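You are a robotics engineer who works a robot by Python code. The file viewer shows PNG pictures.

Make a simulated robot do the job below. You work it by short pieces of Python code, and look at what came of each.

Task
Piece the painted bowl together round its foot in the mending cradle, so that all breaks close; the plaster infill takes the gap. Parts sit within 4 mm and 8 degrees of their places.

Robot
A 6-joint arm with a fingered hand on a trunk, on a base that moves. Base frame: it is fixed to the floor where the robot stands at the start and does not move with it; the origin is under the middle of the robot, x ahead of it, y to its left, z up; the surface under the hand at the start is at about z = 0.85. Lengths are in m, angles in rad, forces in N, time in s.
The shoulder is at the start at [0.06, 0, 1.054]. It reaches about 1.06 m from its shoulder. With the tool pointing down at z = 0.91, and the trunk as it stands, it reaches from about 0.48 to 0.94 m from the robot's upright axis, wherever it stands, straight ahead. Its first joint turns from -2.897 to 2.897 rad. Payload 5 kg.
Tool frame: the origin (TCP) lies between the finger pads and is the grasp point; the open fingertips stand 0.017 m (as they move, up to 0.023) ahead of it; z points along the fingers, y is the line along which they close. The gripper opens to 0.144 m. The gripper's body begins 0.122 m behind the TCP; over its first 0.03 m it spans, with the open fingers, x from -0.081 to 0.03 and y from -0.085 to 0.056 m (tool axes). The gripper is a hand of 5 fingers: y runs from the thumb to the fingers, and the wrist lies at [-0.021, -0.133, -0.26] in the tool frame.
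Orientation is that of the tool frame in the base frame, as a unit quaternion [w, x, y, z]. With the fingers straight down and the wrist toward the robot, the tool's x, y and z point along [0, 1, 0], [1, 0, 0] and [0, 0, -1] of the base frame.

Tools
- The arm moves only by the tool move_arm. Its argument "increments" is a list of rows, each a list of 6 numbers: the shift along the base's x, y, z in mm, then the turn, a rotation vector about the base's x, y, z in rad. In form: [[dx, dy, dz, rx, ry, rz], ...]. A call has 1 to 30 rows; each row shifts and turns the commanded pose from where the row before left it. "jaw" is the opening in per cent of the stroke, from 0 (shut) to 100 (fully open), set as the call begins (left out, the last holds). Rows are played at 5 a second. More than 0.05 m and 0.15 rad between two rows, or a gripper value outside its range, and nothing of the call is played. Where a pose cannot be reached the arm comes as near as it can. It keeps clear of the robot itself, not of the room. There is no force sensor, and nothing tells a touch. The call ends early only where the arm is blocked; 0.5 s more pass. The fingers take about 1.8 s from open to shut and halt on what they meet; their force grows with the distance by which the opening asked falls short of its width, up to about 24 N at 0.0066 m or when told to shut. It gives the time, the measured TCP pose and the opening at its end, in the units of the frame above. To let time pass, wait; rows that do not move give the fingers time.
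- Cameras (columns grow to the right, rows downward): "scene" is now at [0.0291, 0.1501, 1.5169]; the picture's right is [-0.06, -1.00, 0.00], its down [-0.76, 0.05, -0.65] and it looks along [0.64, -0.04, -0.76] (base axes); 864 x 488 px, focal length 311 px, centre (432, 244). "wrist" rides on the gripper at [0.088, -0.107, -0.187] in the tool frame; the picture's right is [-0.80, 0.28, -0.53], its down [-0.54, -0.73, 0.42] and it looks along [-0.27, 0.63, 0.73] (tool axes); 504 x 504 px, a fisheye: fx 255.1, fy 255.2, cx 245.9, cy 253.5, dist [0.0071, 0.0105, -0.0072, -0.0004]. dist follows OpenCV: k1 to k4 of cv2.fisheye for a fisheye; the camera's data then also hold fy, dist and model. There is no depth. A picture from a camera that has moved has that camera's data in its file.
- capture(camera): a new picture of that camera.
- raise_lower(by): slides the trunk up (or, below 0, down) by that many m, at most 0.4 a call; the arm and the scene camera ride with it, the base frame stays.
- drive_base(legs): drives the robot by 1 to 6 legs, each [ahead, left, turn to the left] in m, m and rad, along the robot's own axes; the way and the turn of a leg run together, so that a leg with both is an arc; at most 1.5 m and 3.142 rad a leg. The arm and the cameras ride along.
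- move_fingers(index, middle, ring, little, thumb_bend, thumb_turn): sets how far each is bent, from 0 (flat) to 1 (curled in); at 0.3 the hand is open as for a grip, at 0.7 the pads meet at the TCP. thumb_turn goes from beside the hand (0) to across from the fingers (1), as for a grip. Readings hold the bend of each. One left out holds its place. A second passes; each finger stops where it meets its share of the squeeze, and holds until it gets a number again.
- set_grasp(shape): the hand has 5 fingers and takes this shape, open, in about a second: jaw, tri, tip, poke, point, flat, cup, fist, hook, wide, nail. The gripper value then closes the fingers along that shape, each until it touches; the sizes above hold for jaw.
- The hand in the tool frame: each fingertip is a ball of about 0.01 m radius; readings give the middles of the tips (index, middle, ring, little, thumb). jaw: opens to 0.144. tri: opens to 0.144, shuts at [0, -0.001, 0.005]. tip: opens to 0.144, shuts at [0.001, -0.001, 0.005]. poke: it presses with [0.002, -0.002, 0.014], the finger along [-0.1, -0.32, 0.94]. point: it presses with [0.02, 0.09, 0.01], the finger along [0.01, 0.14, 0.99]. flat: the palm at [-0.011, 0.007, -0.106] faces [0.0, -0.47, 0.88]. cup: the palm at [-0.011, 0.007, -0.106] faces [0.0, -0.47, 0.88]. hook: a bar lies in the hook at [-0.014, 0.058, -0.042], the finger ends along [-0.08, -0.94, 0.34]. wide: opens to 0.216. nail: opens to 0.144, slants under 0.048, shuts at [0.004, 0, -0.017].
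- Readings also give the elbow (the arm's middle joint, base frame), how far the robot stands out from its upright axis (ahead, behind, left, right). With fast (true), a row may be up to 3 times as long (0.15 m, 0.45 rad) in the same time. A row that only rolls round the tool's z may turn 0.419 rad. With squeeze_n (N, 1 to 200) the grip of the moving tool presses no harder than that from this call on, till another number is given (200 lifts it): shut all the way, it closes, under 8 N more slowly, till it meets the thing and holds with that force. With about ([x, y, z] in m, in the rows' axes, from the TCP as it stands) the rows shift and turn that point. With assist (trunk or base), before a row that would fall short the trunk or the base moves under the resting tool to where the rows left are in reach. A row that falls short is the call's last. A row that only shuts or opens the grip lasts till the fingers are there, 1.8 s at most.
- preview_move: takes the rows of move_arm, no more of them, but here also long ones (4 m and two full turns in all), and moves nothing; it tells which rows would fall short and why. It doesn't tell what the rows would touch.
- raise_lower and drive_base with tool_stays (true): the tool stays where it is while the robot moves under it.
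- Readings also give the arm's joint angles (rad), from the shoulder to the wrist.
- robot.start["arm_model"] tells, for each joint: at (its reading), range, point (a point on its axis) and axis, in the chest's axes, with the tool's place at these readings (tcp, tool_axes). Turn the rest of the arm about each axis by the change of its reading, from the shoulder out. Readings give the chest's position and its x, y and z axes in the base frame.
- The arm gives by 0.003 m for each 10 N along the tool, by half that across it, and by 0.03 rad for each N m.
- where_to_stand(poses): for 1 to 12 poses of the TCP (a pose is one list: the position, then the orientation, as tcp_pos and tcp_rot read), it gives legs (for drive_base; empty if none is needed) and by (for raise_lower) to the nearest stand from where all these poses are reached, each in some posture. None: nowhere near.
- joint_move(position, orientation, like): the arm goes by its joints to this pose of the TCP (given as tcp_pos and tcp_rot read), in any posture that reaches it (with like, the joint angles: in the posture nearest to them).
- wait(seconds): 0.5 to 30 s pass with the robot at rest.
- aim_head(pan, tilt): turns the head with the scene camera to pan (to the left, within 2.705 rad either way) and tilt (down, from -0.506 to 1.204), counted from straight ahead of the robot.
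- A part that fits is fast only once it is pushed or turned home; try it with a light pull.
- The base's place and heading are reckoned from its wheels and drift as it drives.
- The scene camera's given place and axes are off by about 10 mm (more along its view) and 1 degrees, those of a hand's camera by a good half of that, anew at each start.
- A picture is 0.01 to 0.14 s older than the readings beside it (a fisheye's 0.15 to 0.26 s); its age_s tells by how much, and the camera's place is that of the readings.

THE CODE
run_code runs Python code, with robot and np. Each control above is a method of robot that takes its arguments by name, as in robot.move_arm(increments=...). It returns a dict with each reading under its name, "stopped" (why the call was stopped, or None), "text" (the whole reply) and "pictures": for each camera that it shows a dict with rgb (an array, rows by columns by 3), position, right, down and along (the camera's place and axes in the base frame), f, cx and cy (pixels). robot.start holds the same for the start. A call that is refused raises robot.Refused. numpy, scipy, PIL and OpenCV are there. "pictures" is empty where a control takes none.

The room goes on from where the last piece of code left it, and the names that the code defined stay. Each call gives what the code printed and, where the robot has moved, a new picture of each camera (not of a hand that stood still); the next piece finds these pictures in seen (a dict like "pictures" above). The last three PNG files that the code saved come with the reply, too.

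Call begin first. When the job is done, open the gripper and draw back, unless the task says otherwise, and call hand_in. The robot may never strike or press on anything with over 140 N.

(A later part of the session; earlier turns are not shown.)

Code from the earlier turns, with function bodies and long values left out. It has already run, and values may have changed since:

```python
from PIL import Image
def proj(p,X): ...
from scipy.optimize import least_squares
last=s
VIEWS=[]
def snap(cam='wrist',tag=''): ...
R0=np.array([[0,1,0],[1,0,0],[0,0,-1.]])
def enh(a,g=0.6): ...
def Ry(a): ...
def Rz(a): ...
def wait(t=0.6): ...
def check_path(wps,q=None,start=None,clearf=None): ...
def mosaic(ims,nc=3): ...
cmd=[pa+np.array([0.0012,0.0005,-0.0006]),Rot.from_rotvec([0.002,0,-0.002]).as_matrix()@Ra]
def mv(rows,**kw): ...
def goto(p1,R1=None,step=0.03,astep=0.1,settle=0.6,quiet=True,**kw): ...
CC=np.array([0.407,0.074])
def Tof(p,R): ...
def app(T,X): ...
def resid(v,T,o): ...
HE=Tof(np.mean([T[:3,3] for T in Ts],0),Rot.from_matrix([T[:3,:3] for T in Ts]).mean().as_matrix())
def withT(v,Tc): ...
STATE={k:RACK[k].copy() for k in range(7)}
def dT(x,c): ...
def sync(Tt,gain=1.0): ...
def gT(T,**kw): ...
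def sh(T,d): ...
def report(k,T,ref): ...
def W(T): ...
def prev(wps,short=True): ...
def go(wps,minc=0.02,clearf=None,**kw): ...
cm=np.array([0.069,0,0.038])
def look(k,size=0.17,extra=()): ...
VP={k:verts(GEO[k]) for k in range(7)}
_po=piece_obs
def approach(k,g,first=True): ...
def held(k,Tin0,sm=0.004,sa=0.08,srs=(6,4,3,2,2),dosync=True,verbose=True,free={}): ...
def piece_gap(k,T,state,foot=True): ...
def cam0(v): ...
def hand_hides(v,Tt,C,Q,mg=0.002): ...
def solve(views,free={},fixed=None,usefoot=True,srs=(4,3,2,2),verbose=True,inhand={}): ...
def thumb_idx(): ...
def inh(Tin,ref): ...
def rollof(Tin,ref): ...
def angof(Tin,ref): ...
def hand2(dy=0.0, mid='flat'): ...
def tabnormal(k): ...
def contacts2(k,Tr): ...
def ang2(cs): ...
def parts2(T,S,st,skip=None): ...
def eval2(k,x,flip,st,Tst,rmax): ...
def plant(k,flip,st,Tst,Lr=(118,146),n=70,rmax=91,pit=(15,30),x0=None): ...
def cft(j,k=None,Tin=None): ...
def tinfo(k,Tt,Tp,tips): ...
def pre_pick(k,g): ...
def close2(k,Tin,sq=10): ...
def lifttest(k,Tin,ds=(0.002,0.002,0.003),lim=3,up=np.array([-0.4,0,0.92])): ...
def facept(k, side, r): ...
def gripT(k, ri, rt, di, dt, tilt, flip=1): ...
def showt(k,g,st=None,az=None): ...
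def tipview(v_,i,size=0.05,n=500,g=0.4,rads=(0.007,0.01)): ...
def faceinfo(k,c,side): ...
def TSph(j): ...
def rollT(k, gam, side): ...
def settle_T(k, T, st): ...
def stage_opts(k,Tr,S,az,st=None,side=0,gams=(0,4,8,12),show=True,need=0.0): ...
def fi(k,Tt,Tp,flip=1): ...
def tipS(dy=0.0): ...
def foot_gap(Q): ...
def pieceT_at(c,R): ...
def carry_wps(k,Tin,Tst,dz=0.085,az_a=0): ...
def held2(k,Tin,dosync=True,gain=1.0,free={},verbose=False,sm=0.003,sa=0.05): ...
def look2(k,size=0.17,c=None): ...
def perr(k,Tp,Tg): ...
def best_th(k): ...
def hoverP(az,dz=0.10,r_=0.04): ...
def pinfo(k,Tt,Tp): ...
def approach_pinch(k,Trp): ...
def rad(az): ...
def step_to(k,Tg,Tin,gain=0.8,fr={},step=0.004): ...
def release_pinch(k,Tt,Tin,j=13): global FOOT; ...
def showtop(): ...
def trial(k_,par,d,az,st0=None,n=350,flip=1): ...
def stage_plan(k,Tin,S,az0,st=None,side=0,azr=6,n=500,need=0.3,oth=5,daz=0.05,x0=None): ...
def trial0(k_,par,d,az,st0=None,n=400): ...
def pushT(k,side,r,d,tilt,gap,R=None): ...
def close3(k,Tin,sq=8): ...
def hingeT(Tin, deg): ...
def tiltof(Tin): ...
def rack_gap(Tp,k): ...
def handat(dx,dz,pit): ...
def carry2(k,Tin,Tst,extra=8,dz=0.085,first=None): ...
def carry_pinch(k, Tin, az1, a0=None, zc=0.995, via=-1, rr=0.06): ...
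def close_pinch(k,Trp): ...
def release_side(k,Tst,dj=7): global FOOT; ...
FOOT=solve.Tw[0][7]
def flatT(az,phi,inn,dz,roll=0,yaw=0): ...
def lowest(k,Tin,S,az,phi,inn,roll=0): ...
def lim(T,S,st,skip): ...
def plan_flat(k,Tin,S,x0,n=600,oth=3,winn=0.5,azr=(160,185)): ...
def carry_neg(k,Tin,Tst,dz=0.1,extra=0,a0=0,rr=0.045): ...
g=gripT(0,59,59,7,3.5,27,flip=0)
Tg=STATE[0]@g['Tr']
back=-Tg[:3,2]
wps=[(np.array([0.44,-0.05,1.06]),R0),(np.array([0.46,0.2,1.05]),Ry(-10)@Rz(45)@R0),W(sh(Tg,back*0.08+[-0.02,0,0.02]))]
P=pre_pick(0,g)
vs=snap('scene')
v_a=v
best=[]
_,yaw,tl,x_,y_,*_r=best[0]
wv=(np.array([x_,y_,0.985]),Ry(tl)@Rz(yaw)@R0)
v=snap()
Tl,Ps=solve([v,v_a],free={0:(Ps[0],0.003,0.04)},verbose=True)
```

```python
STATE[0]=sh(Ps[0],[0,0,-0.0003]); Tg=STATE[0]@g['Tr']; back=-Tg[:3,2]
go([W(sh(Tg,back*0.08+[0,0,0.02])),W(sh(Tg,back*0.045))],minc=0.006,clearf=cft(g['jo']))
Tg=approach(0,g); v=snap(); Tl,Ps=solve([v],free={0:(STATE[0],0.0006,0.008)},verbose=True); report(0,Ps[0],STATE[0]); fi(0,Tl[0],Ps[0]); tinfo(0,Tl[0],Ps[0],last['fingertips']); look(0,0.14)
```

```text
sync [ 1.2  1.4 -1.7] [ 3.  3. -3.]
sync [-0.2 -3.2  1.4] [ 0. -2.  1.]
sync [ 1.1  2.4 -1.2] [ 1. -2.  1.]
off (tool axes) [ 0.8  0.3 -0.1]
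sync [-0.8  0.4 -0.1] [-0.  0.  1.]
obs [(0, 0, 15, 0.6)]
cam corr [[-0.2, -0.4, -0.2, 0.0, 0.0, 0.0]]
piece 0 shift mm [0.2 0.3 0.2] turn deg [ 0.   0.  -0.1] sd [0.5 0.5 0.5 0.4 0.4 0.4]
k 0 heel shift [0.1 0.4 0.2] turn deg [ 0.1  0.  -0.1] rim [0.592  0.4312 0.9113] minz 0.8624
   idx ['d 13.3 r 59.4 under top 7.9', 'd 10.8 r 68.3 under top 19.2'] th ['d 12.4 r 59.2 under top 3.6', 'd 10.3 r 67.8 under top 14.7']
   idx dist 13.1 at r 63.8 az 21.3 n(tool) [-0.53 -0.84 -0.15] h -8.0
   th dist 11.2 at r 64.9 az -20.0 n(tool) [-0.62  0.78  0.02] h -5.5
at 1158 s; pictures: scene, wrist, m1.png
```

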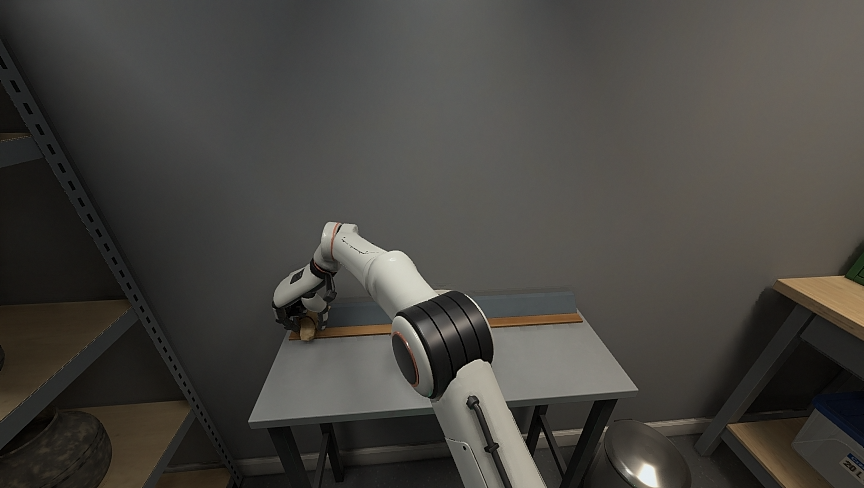

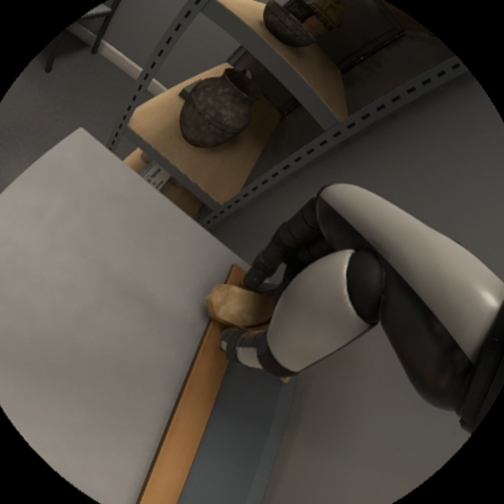

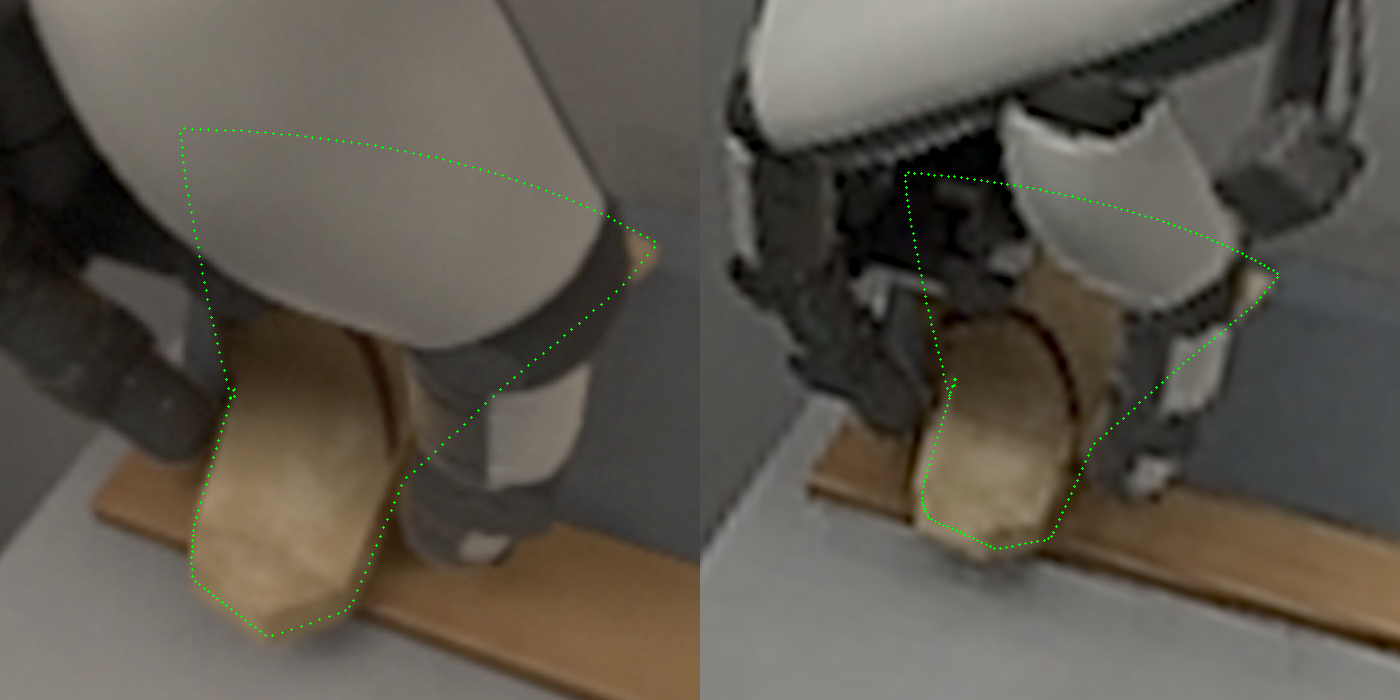

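```python
Tin=np.linalg.inv(Tl[0])@Ps[0]; Tinp=Tin.copy()
mv([[0]*6],jaw=0,squeeze_n=4); wait(1.4); Tt,Tin=held(0,Tin,dosync=False,verbose=False,sm=0.002,sa=0.03); inh(Tin,Tinp); fi(0,Tt,Tt@Tin)
for sq in (9,16):
    mv([[0]*6]*2,squeeze_n=sq); wait(1.2); Tt,Tin=held(0,Tin,dosync=False,verbose=False,sm=0.002,sa=0.03); inh(Tin,Tinp); fi(0,Tt,Tt@Tin); print(last['gripper_width'])
look(0,0.14)
```

```text
in-hand change: centre [-0.4  0.5  0.3] deg [-1.4 -0.1 -0.5] [[0.0005, 0.0272, 0.0059], [-0.0125, -0.0051, -0.0754], [0.0002, -0.0297, 0.0038]]
   idx ['d 8.8 r 58.0 under top 5.7', 'd 8.7 r 64.7 under top 14.2'] th ['d 8.8 r 59.1 under top 4.8', 'd 7.9 r 65.5 under top 13.0']
  in-hand change: centre [ 0.1  1.  -0.2] deg [-1.8 -0.1 -1.1] [[0.0005, 0.0272, 0.0059], [-0.0122, -0.0057, -0.0794], [0.0002, -0.0297, 0.0038]]
   idx ['d 8.3 r 57.2 under top 3.9', 'd 9.0 r 63.9 under top 12.5'] th ['d 9.4 r 58.9 under top 4.3', 'd 8.4 r 65.7 under top 13.0']
0.0341
  in-hand change: centre [-0.4  2.3 -0.1] deg [-2.6 -0.2 -1.4] [[0.0005, 0.0272, 0.0059], [-0.0119, -0.0036, -0.0833], [-0.0001, -0.0279, 0.0037]]
   idx ['d 7.1 r 57.3 under top 3.9', 'd 8.1 r 63.3 under top 11.5'] th ['d 8.7 r 59.6 under top 5.5', 'd 7.4 r 65.7 under top 13.3']
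0.0319
at 1165 s; pictures: scene, wrist, m1.png
```

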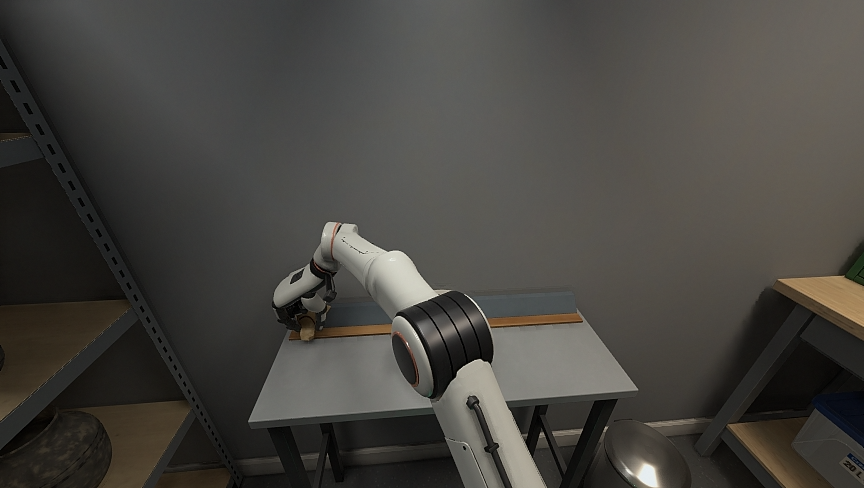

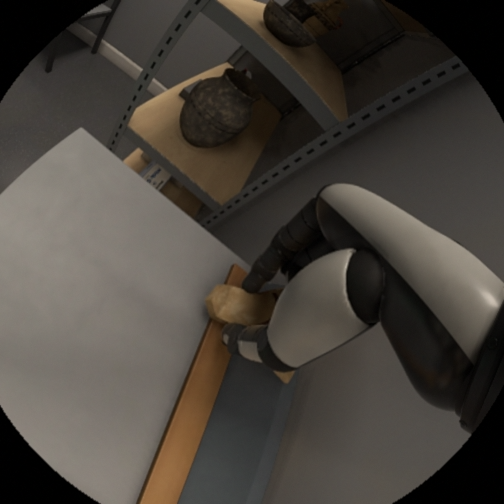

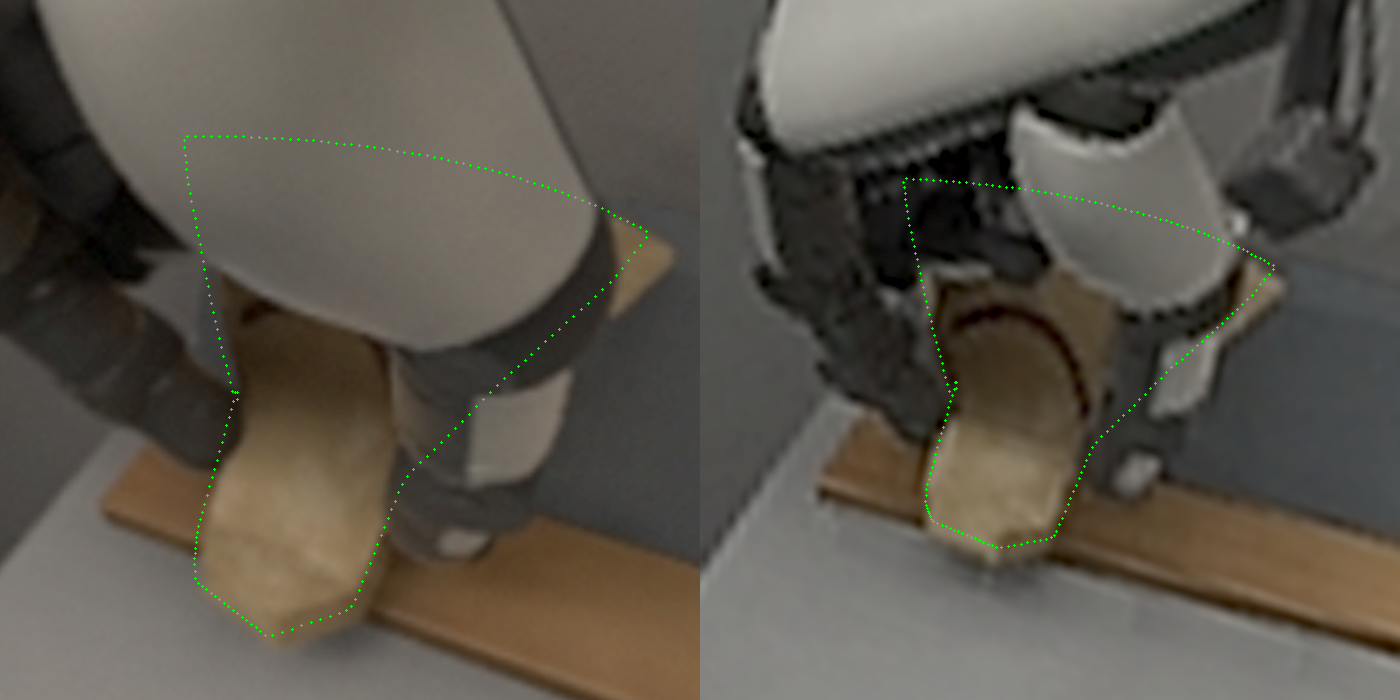

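```python
def crop_w(v,box=(185,265,315,395),z=4): return np.array(Image.fromarray(v['rgb']).crop(box).resize(((box[2]-box[0])*z,(box[3]-box[1])*z),Image.BICUBIC))
vv=[snap()]
for d in (0.003,0.004,0.008):
    goto(cmd[0]+np.array([-0.4,0,0.92])*d,step=0.002); vv.append(snap()); print(last['gripper_width'],np.array(last['fingertips']).round(4)[[0,4]].tolist())
mosaic([enh(crop_w(v_),0.7) for v_ in vv],2).save('m1.png')
```

```text
0.0315 [[0.0005, 0.0272, 0.0059], [-0.0001, -0.0279, 0.0037]]
0.0323 [[-0.0003, 0.0261, 0.0058], [-0.0003, -0.0275, 0.0043]]
0.0323 [[-0.0003, 0.0261, 0.0058], [-0.0003, -0.0275, 0.0043]]
at 1170 s; pictures: scene, wrist, m1.png
```

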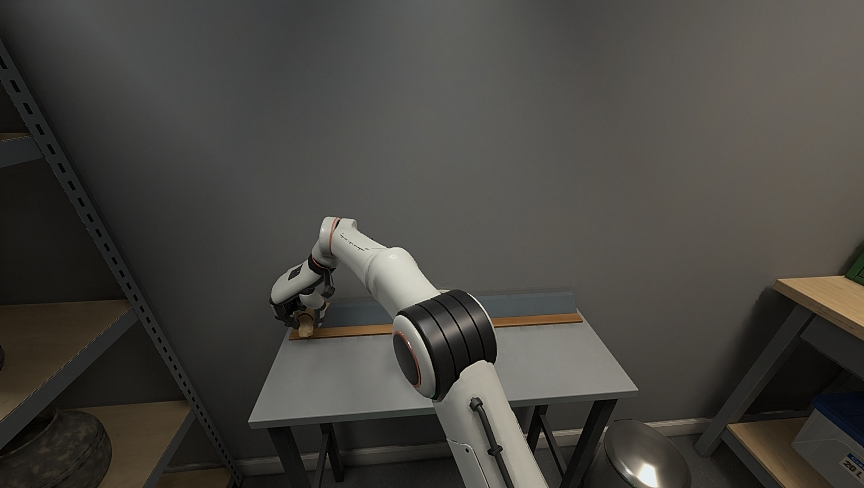

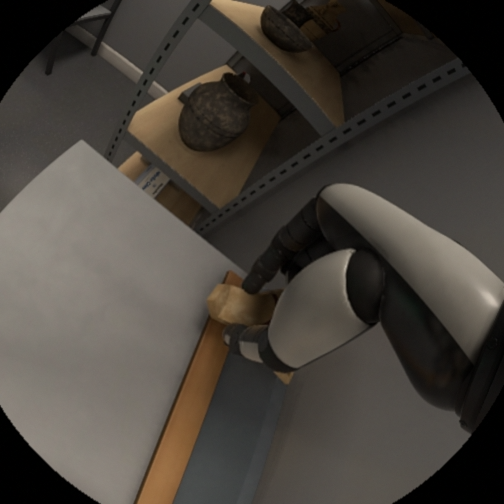

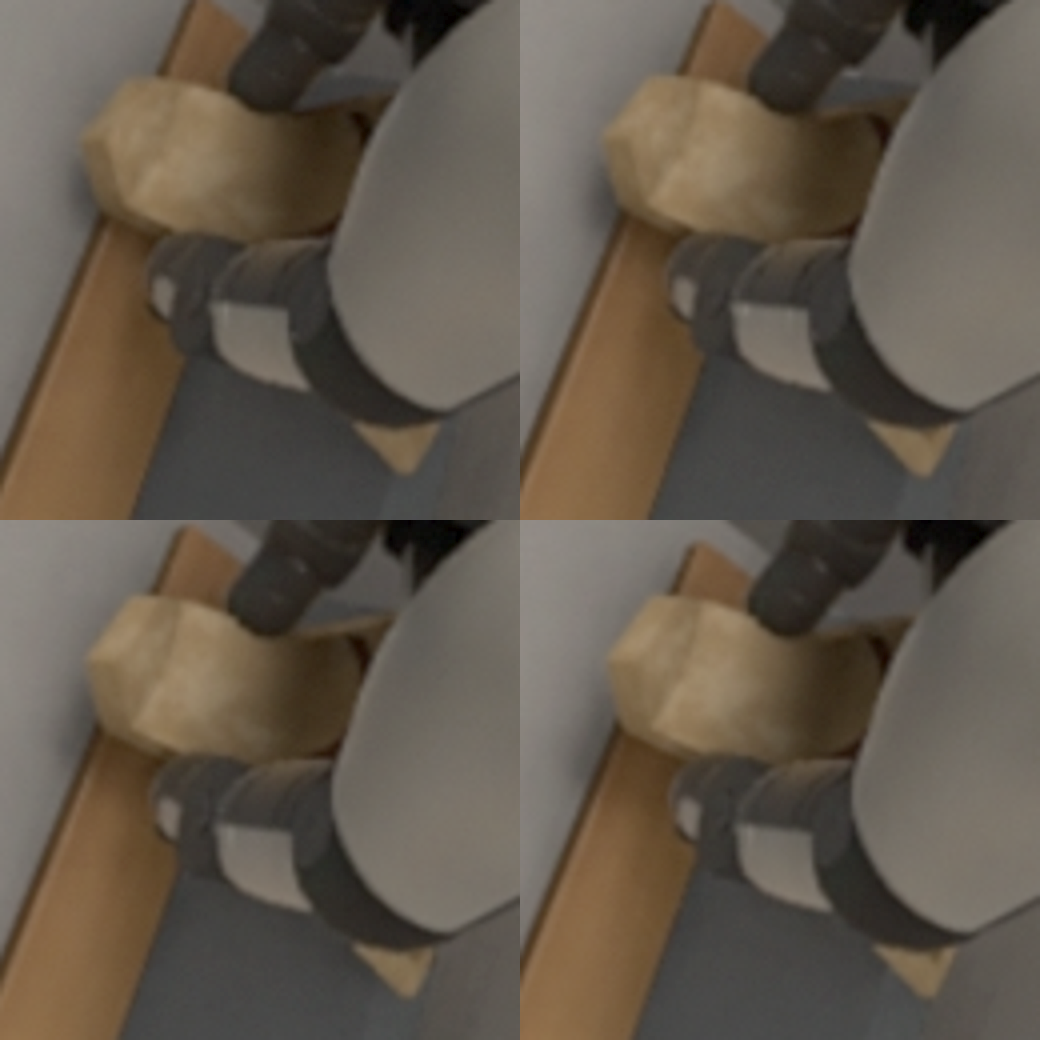

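```python
goto(cmd[0]+[-0.02,-0.005,0.02],step=0.006,settle=0); goto(cmd[0]+[-0.07,-0.09,0.0],step=0.012)
v=snap(); vs=snap('scene'); mosaic([enh(crop_w(v_),0.7) for v_ in (vv[-1],v)],2).save('m1.png')
```

```text
at 1174 s; pictures: scene, wrist, m1.png
```

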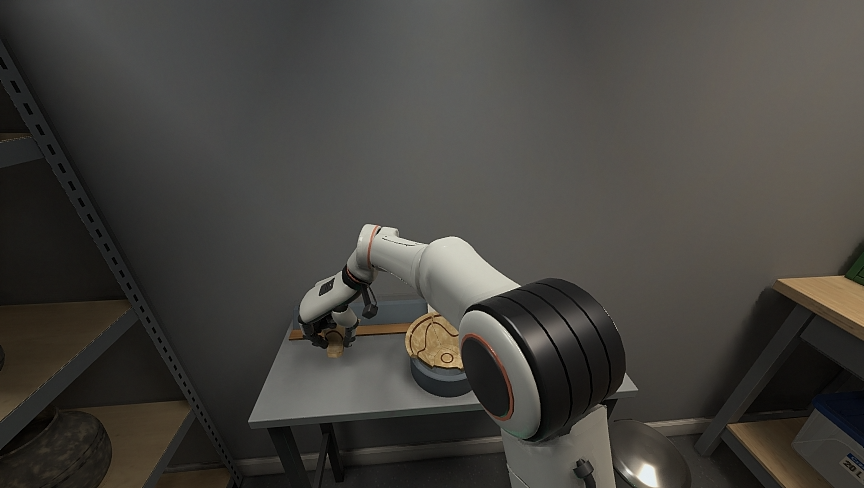

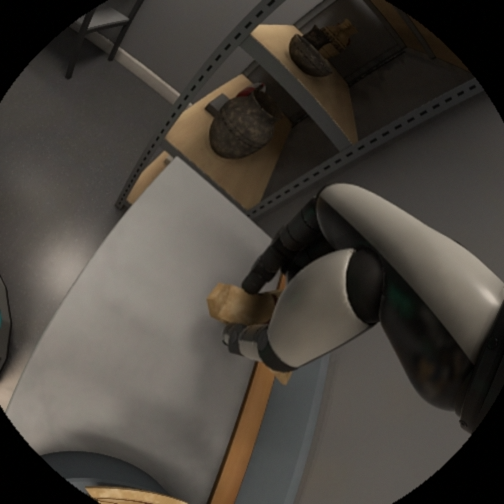

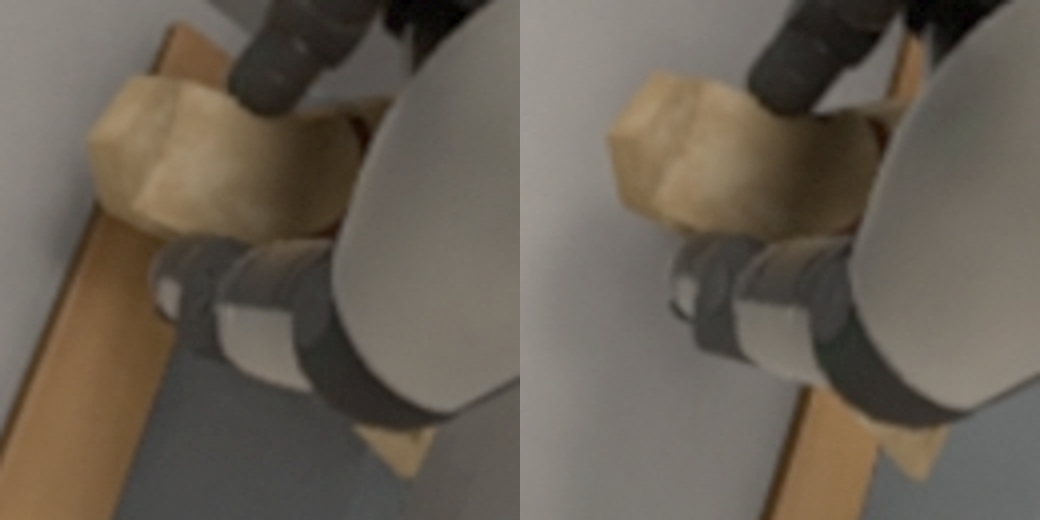

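```python
RC=VP[0][np.argmin(np.linalg.norm(VP[0]-np.array([0.1*np.cos(np.radians(-32.5)),0.1*np.sin(np.radians(-32.5)),0.07]),axis=1))]; print(RC)
def fit0(v,vs,Tin0,rc=None,Tt=None,sm=0.003,sa=0.06,srs=(6,4,3,2),k=0,verbose=True):
    C=cam0(v); 
    if Tt is None: Tt=C@np.linalg.inv(HE)
    w=withT(v,Tt@HE); w['f32']=v['rgb'].astype(np.float32); ws=None
    if vs is not None: ws=withT(vs,cam0(vs)); ws['f32']=vs['rgb'].astype(np.float32)
    tips=np.array(v['tips']); c0=app(Tin0,np.array([0.055,0,0.02])); x=np.zeros(9)
    pi,ni=facept(k,0,0.055); pt,nt=facept(k,1,0.055)
    for sr in srs:
        Ti=dT(x[:6],c0)@Tin0; o=_po(w,k,Tt@Ti,sr,[]); Q=app(Tt@Ti,o[0]); ok=~hand_hides(v,Tt,w['position'],Q,-0.001)&(np.hypot(*o[0][:,:2].T)<0.056); o=[a[ok] for a in o]
        os_=None
        if ws is not None:
            os_=_po(ws,k,sh(Tt@Ti,x[6:]),min(sr,3),[]); Q=app(Tt@Ti,os_[0]); ok=~hand_hides(vs,Tt,ws['position'],Q,0.001) if len(Q) else np.zeros(0,bool); os_=[a[ok] for a in os_]
        def f(x):
            Ti=dT(x[:6],c0)@Tin0; r=resid(w,Tt@Ti,o)
            if os_ is not None: r=np.r_[r,resid(ws,sh(Tt@Ti,x[6:]),os_)]
            c=max(1,sr-1.5); r=np.sign(r)*np.sqrt(c*c*np.log1p(r*r/c/c))*0.7; iT=np.linalg.inv(Ti)
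            ex=[((app(iT,tips[0])-pi)@ni-0.0083)/0.001,((app(iT,tips[4])-pt)@nt-0.007)/0.001]
            if rc is not None: ex+=list((proj(w,app(Tt@Ti,RC))[0]-rc)/0.5)
            return np.r_[r,ex,x/np.r_[[sm]*3,[sa]*3,[0.0015]*3]]
        r=least_squares(f,x,x_scale=0.001,max_nfev=15); x=r.x
    Ti=dT(x[:6],c0)@Tin0; sd=np.sqrt(np.diag(np.linalg.inv(r.jac.T@r.jac)))
    if verbose: print('n',len(o[0]),0 if os_ is None else len(os_[0]),'x',(x*([1000]*3+[57.3]*3+[1000]*3)).round(1),'sd',(sd*([1000]*3+[57.3]*3+[1000]*3)).round(1)[:6])
    solve.cams=[w]+([ws] if ws else []); solve.Tw=[{**STATE,k:Tt@Ti,7:FOOT},{**STATE,k:sh(Tt@Ti,x[6:]),7:FOOT}]
    return Tt,Ti
Tt,Tin=fit0(v,vs,Tinp,rc=np.array([185+402/4-0.5,265+481/4-0.5])); inh(Tin,Tinp); fi(0,Tt,Tt@Tin); look2(0,0.14)
```

```text
[ 0.0843 -0.0537  0.0693]
n 8 24 x [-0.7  0.2  0.5 -1.2  3.   1.4 -1.2  1.2 -0.8] sd [1.  0.6 0.9 1.6 2.5 1.7]
  in-hand change: centre [ 1.8 -0.5 -0.8] deg [ 1.6  3.  -0.8] [[-0.0003, 0.0261, 0.0058], [-0.0119, -0.0036, -0.0833], [-0.0011, -0.0273, 0.0037]]
   idx ['d 7.6 r 57.3 under top 5.6', 'd 8.4 r 63.6 under top 13.6'] th ['d 6.3 r 58.7 under top 2.0', 'd 6.5 r 63.7 under top 8.4']
at 1174 s; pictures: m1.png
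```

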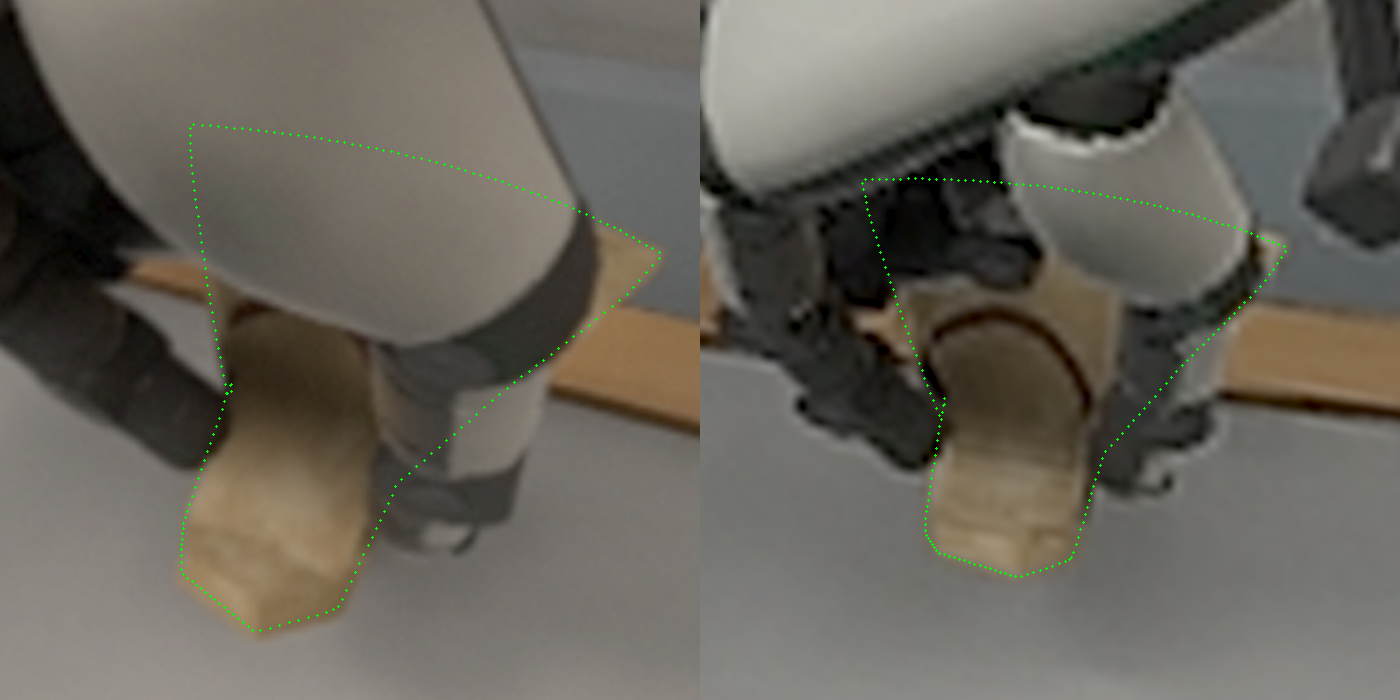

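```python
Tin_a=Tin.copy(); sync(Tt)
Tst=plan_flat(0,Tin,tipS(0.003),[166,14,10,14.6,2,-2],n=500,oth=2)
w2=carry_neg(0,Tin,Tst,dz=0.1); wps=[(cmd[0]+[0,0,0.08],cmd[1])]+w2
print(check_path(wps,start=cmd,clearf=cft(24,0,Tin)),prev(wps+[W(Tst@np.linalg.inv(Tin))]))
for w_ in wps: print(w_[0].round(3), round(float(np.degrees(np.arccos(-w_[1][2,2])))))
```

```text
sync [-0.6 -0.7  0.1] [-3.  6. -1.]
x [160.7  15.3   8.9  13.8   0.5   0.2] cost 9.8 com up 6.4 {'cradle': 0.5, 5: 2.7, 6: 2.0} {'cradle': 3.7, 'foot': 10.6, 4: 20.0, 5: 13.0, 6: 18.4}
{'clear': 0.0229, 'ikerr': 0.0, 'jump': 0.25, 'm5': 0.83, 'q': array([-0.3564,  0.3443,  0.    ,  1.5253, -1.2059,  2.2915,  1.2767])} every row is in reach
[0.436 0.34  0.997] 9
[0.363 0.115 1.014] 15
[0.363 0.123 1.012] 15
[0.369 0.127 1.009] 15
[0.378 0.123 1.007] 15
[0.385 0.113 1.004] 15
[0.388 0.097 1.002] 15
[0.384 0.08  0.999] 15
[0.361 0.088 0.941] 15
at 1174 s; pictures: scene, wrist
```

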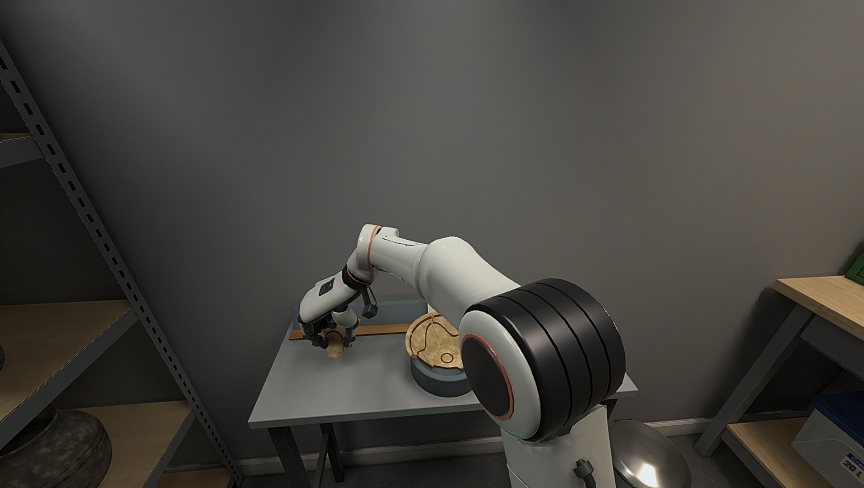

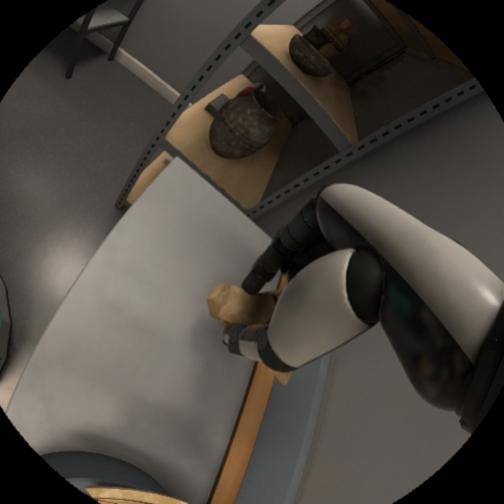

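```python
v0=v
go(wps[:2],minc=0.012,clearf=cft(24,0,Tin),step=0.012,astep=0.05); v1=snap()
go(wps[2:5],minc=0.012,clearf=cft(24,0,Tin),step=0.012,astep=0.05); v2=snap(); print(last['gripper_width'])
go(wps[5:8],minc=0.012,clearf=cft(24,0,Tin),step=0.012,astep=0.05); v3=snap(); print(last['gripper_width'])
mosaic([enh(crop_w(v_),0.7) for v_ in (v0,v1,v2,v3)],2).save('m1.png')
```

```text
0.0322
0.0314
at 1199 s; pictures: scene, wrist, m1.png
```

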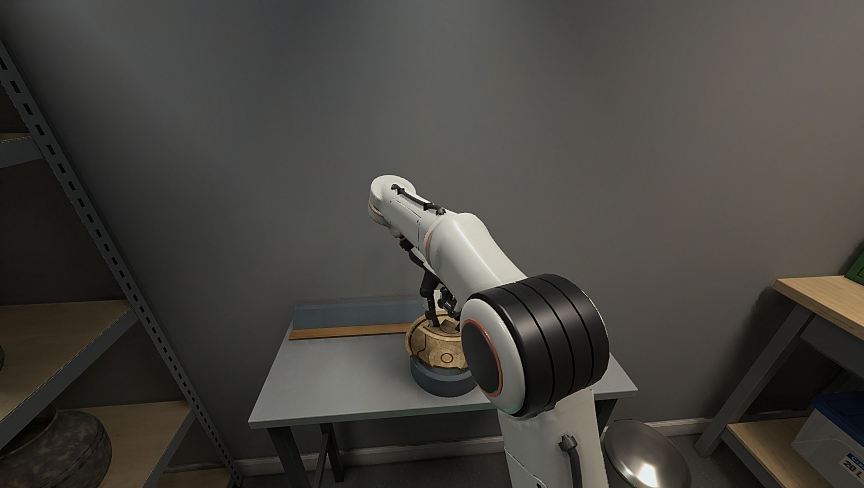

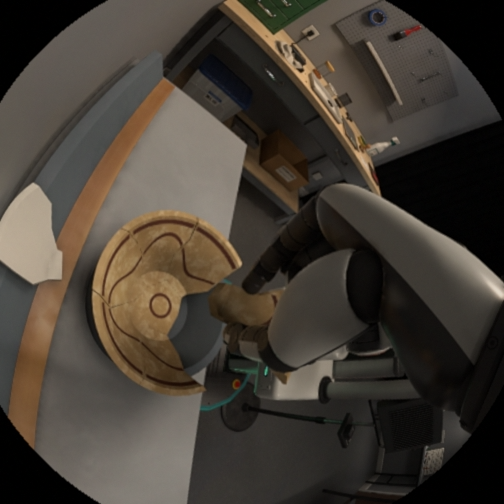

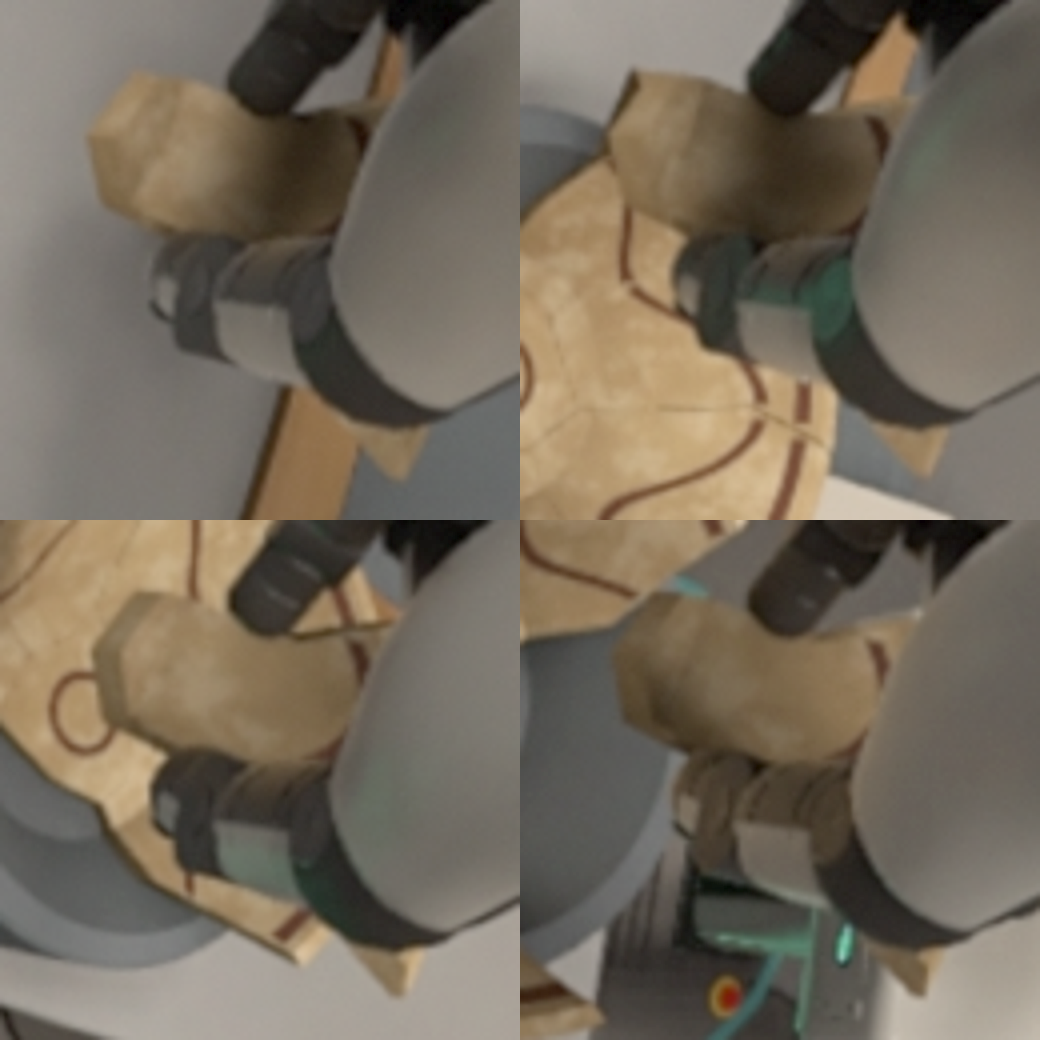

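```python
STATE0_old=STATE[0].copy()
def rimcorner(v,uv0):
    return uv0
def held0(Tin,rc,gain=1.0,sm=0.002,sa=0.05,free=True):
    v=snap(); vs=snap('scene'); STATE[0]=Tof(*cmd)@Tin
    Tl,Ps=solve([v],free={7:(FOOT,0.0005,0.01)},fixed=[1,2,4,5,6,3],verbose=False); Tt=Tl[0]
    Tt,Tn=fit0(v,vs,Tin,rc=rc,Tt=Tt,sm=sm,sa=sa,srs=(4,3,2)); sync(Tt,gain); STATE[0]=Tt@Tn; return Tt,Tn
go(wps[8:],minc=0.01,clearf=cft(24,0,Tin),step=0.01,astep=0.05)
rc=np.array([185+402/4-0.5,265+477/4-0.5])
Tt,Tin=held0(Tin,rc,sa=0.08); inh(Tin,Tin_a); fi(0,Tt,Tt@Tin); perr(0,Tt@Tin,sh(Tst,[0,0,0.035])); look2(0,0.17)
```

```text
n 8 55 x [ 0.8 -0.   0.2  1.6  9.  -2.1  0.1  0.6  0.1] sd [0.8 0.4 0.6 0.4 0.5 0.5]
sync [-1.8 -0.3  2.8] [5. 8. 2.]
  in-hand change: centre [ 2.   0.9 -3. ] deg [-2.9  8.9  0.5] [[-0.0004, 0.0254, 0.0052], [-0.0119, -0.0036, -0.0833], [0.0004, -0.0272, 0.004]]
   idx ['d 7.0 r 58.0 under top 4.1', 'd 7.5 r 63.6 under top 11.3'] th ['d 6.4 r 57.7 under top 2.5', 'd 7.3 r 63.2 under top 9.5']
   piece err: centre [-3.1 -0.8 -0.4] tab [0.7 0.3 6.9] deg [-0.  -8.8  1.4] {'cradle': 32.5, 'foot': 48.9, 5: 20.0, 6: 20.0}
at 1201 s; pictures: scene, wrist, m1.png
```

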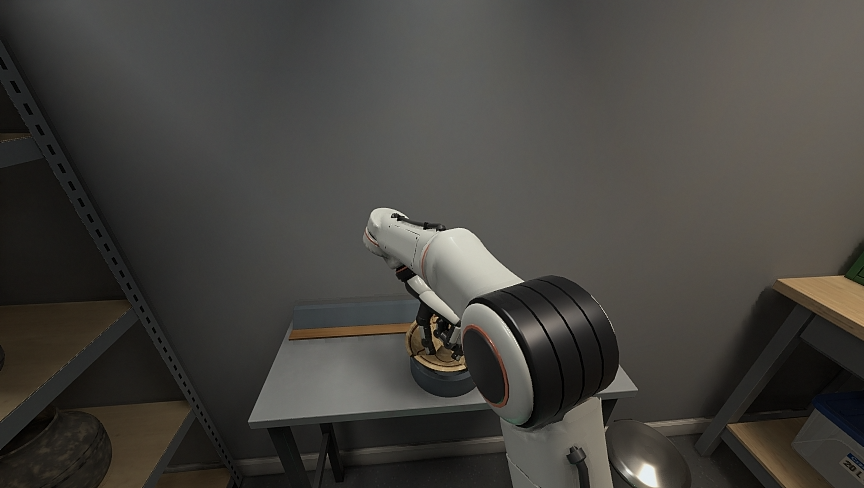

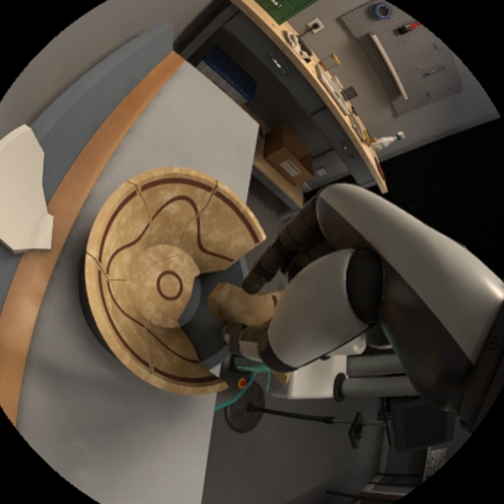

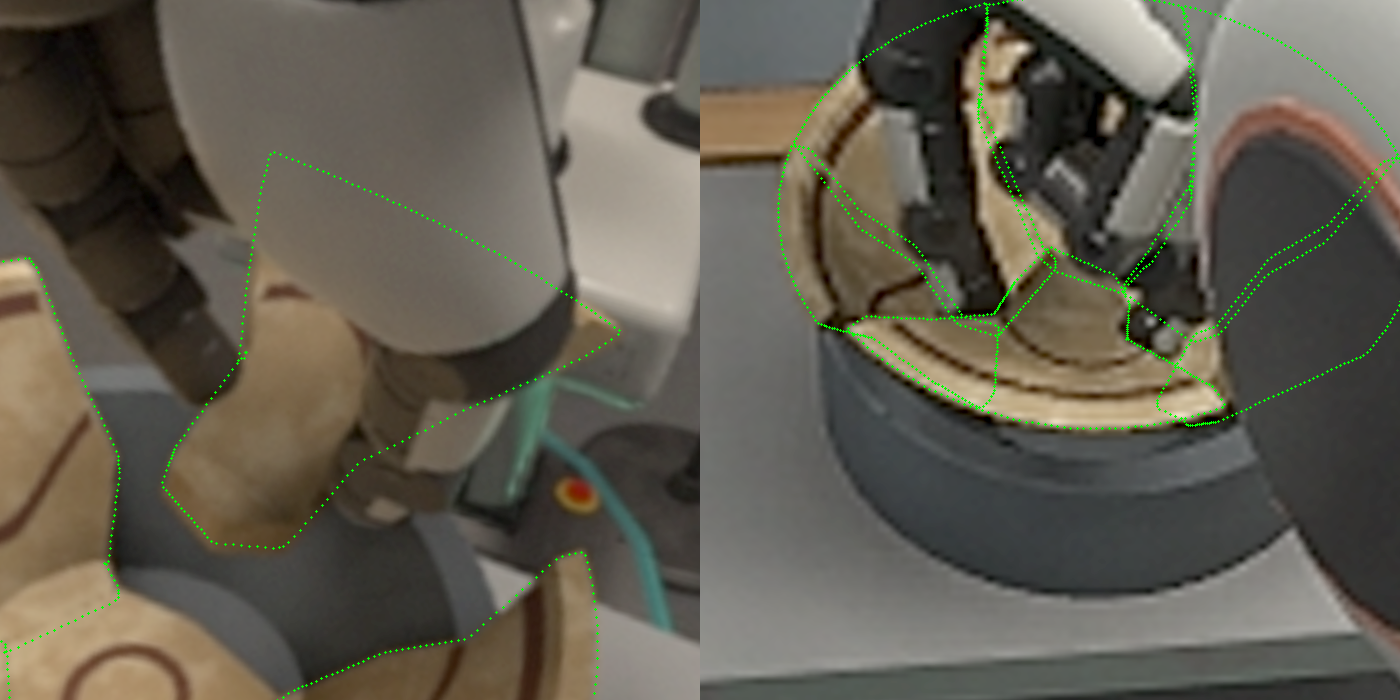

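```python
Tst=plan_flat(0,Tin,tipS(0.003),[162,16,9,14,0,0],n=600,oth=2)
Tg=Tst@np.linalg.inv(Tin); print(np.degrees(np.arccos(-Tg[2,2])),prev([W(sh(Tg,[0,0,0.02])),W(Tg)]),check_path([W(sh(Tg,[0,0,0.02])),W(Tg)],start=cmd,clearf=cft(24,0)))
for dz in (0.03,0.02,0.015,0.01,0.005,0): print(dz,parts2(sh(Tg,[0,0,dz]),tipS(0),STATE,0),piece_gap(0,sh(Tst,[0,0,dz]),STATE))
```

```text
x [161.6  15.4   8.8  13.4   0.    0.1] cost 9.1 com up 6.0 {'cradle': 0.5, 5: 2.1, 6: 2.1} {'cradle': 3.3, 'foot': 10.4, 4: 20.0, 5: 13.2, 6: 17.6}
23.5794745773961 every row is in reach {'clear': 0.0007, 'ikerr': 0.0, 'jump': 0.11, 'm5': 2.39, 'q': array([-0.3255,  0.485 ,  0.    ,  1.4453, -1.2524,  2.4081,  1.1247])}
0.03 {'cradle': 20.7, 5: 22.3, 6: 23.3} {'cradle': 27.3, 'foot': 39.4, 5: 20.0, 6: 20.0}
0.02 {'cradle': 14.0, 5: 16.6, 6: 16.8} {'cradle': 19.3, 'foot': 29.7, 4: 20.0, 5: 20.0, 6: 20.0}
0.015 {'cradle': 10.9, 5: 13.8, 6: 13.5} {'cradle': 15.3, 'foot': 24.9, 4: 20.0, 5: 20.0, 6: 20.0}
0.01 {'cradle': 7.8, 5: 10.6, 6: 10.3} {'cradle': 11.3, 'foot': 20.0, 4: 20.0, 5: 19.1, 6: 20.0}
0.005 {'cradle': 4.7, 5: 7.4, 6: 6.9} {'cradle': 7.3, 'foot': 15.2, 4: 20.0, 5: 16.1, 6: 20.0}
0 {'cradle': 1.6, 5: 4.3, 6: 3.7} {'cradle': 3.3, 'foot': 10.4, 4: 20.0, 5: 13.2, 6: 17.6}
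at 1201 s; pictures: scene, wrist
```

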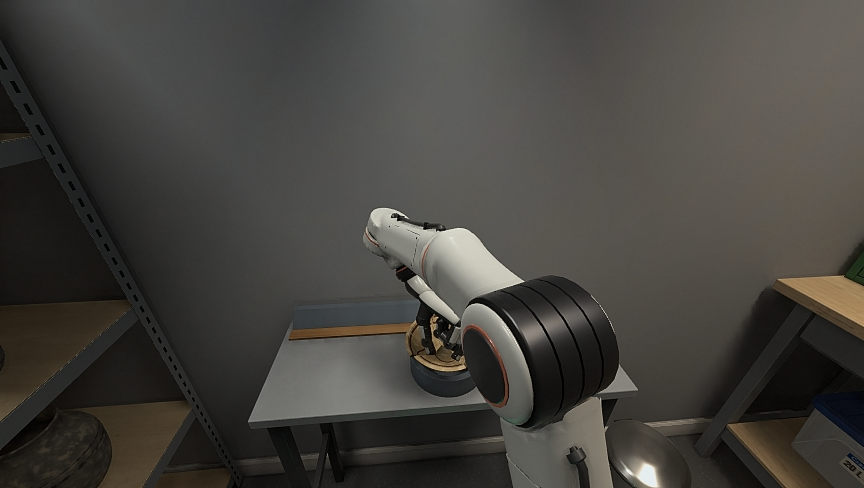

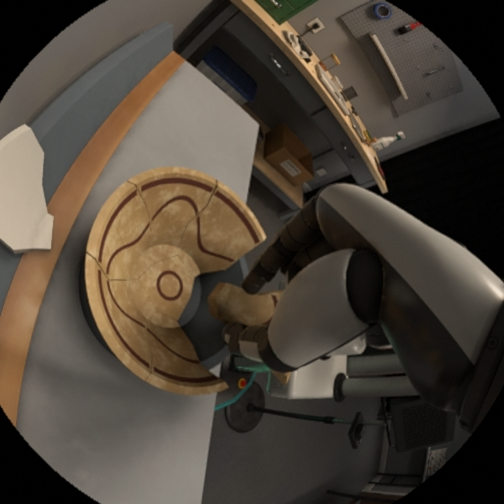

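```python
Tin_b=Tin.copy()
for dz in (0.02,0.01,0.004):
    gT(sh(Tg,[0,0,dz]),step=0.005,astep=0.04); Tt,Tin=held0(Tin,rc,gain=0.9); inh(Tin,Tin_b); perr(0,Tt@Tin,sh(Tst,[0,0,dz])); print('   hand',parts2(Tt,tipS(0),STATE,0))
look2(0,0.17)
```

```text
n 8 34 x [ 0.2 -0.1 -0.  -0.  -0.1 -0.1  0.   0.2  0.1] sd [0.8 0.5 0.6 0.6 0.7 0.6]
sync [-0.5 -0.   0.9] [-3. -6.  1.]
  in-hand change: centre [-0.2 -0.1 -0.1] deg [-0.1 -0.1  0.1] [[-0.0004, 0.0254, 0.0052], [-0.0119, -0.0036, -0.0833], [0.0004, -0.0272, 0.004]]
   piece err: centre [-0.3 -0.   0.7] tab [-0.1  0.1  1. ] deg [-0.1 -0.3  0.2] {'cradle': 19.8, 'foot': 30.6, 5: 20.0, 6: 20.0}
   hand {'cradle': 14.2, 5: 17.0, 6: 17.4}
n 9 32 x [ 0.1 -0.  -0.1 -0.3 -0.  -0.2  0.2  0.2  0.1] sd [0.8 0.5 0.6 0.5 0.8 0.5]
sync [-0.2  0.6  0. ] [3. 3. 1.]
  in-hand change: centre [-0.3 -0.  -0.1] deg [-0.  -0.1  0.5] [[-0.0004, 0.0254, 0.0052], [-0.0119, -0.0036, -0.0833], [0.0004, -0.0272, 0.004]]
   piece err: centre [0.2 0.5 0.1] tab [ 0.2  0.9 -0.2] deg [0.2 0.3 0.5] {'cradle': 11.3, 'foot': 20.0, 4: 20.0, 5: 18.3, 6: 20.0}
   hand {'cradle': 7.5, 5: 10.3, 6: 10.6}
n 7 33 x [ 0.1  0.1 -0.   0.3 -0.2  0.3 -0.   0.4 -0.1] sd [0.8 0.5 0.6 0.5 0.8 0.5]
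sync [-1.2 -0.5 -0.8] [4. 3. 1.]
  in-hand change: centre [-0.5 -0.1 -0. ] deg [-0.  -0.3  0. ] [[-0.0004, 0.0254, 0.0052], [-0.0119, -0.0036, -0.0833], [0.0004, -0.0272, 0.004]]
   piece err: centre [-0.7 -0.6 -0.6] tab [-0.9 -0.4 -1.1] deg [0.3 0.5 0.1] {'cradle': 5.7, 'foot': 13.6, 4: 20.0, 5: 15.6, 6: 19.7}
   hand {'cradle': 2.6, 5: 7.2, 6: 5.3}
at 1206 s; pictures: scene, wrist, m1.png
```

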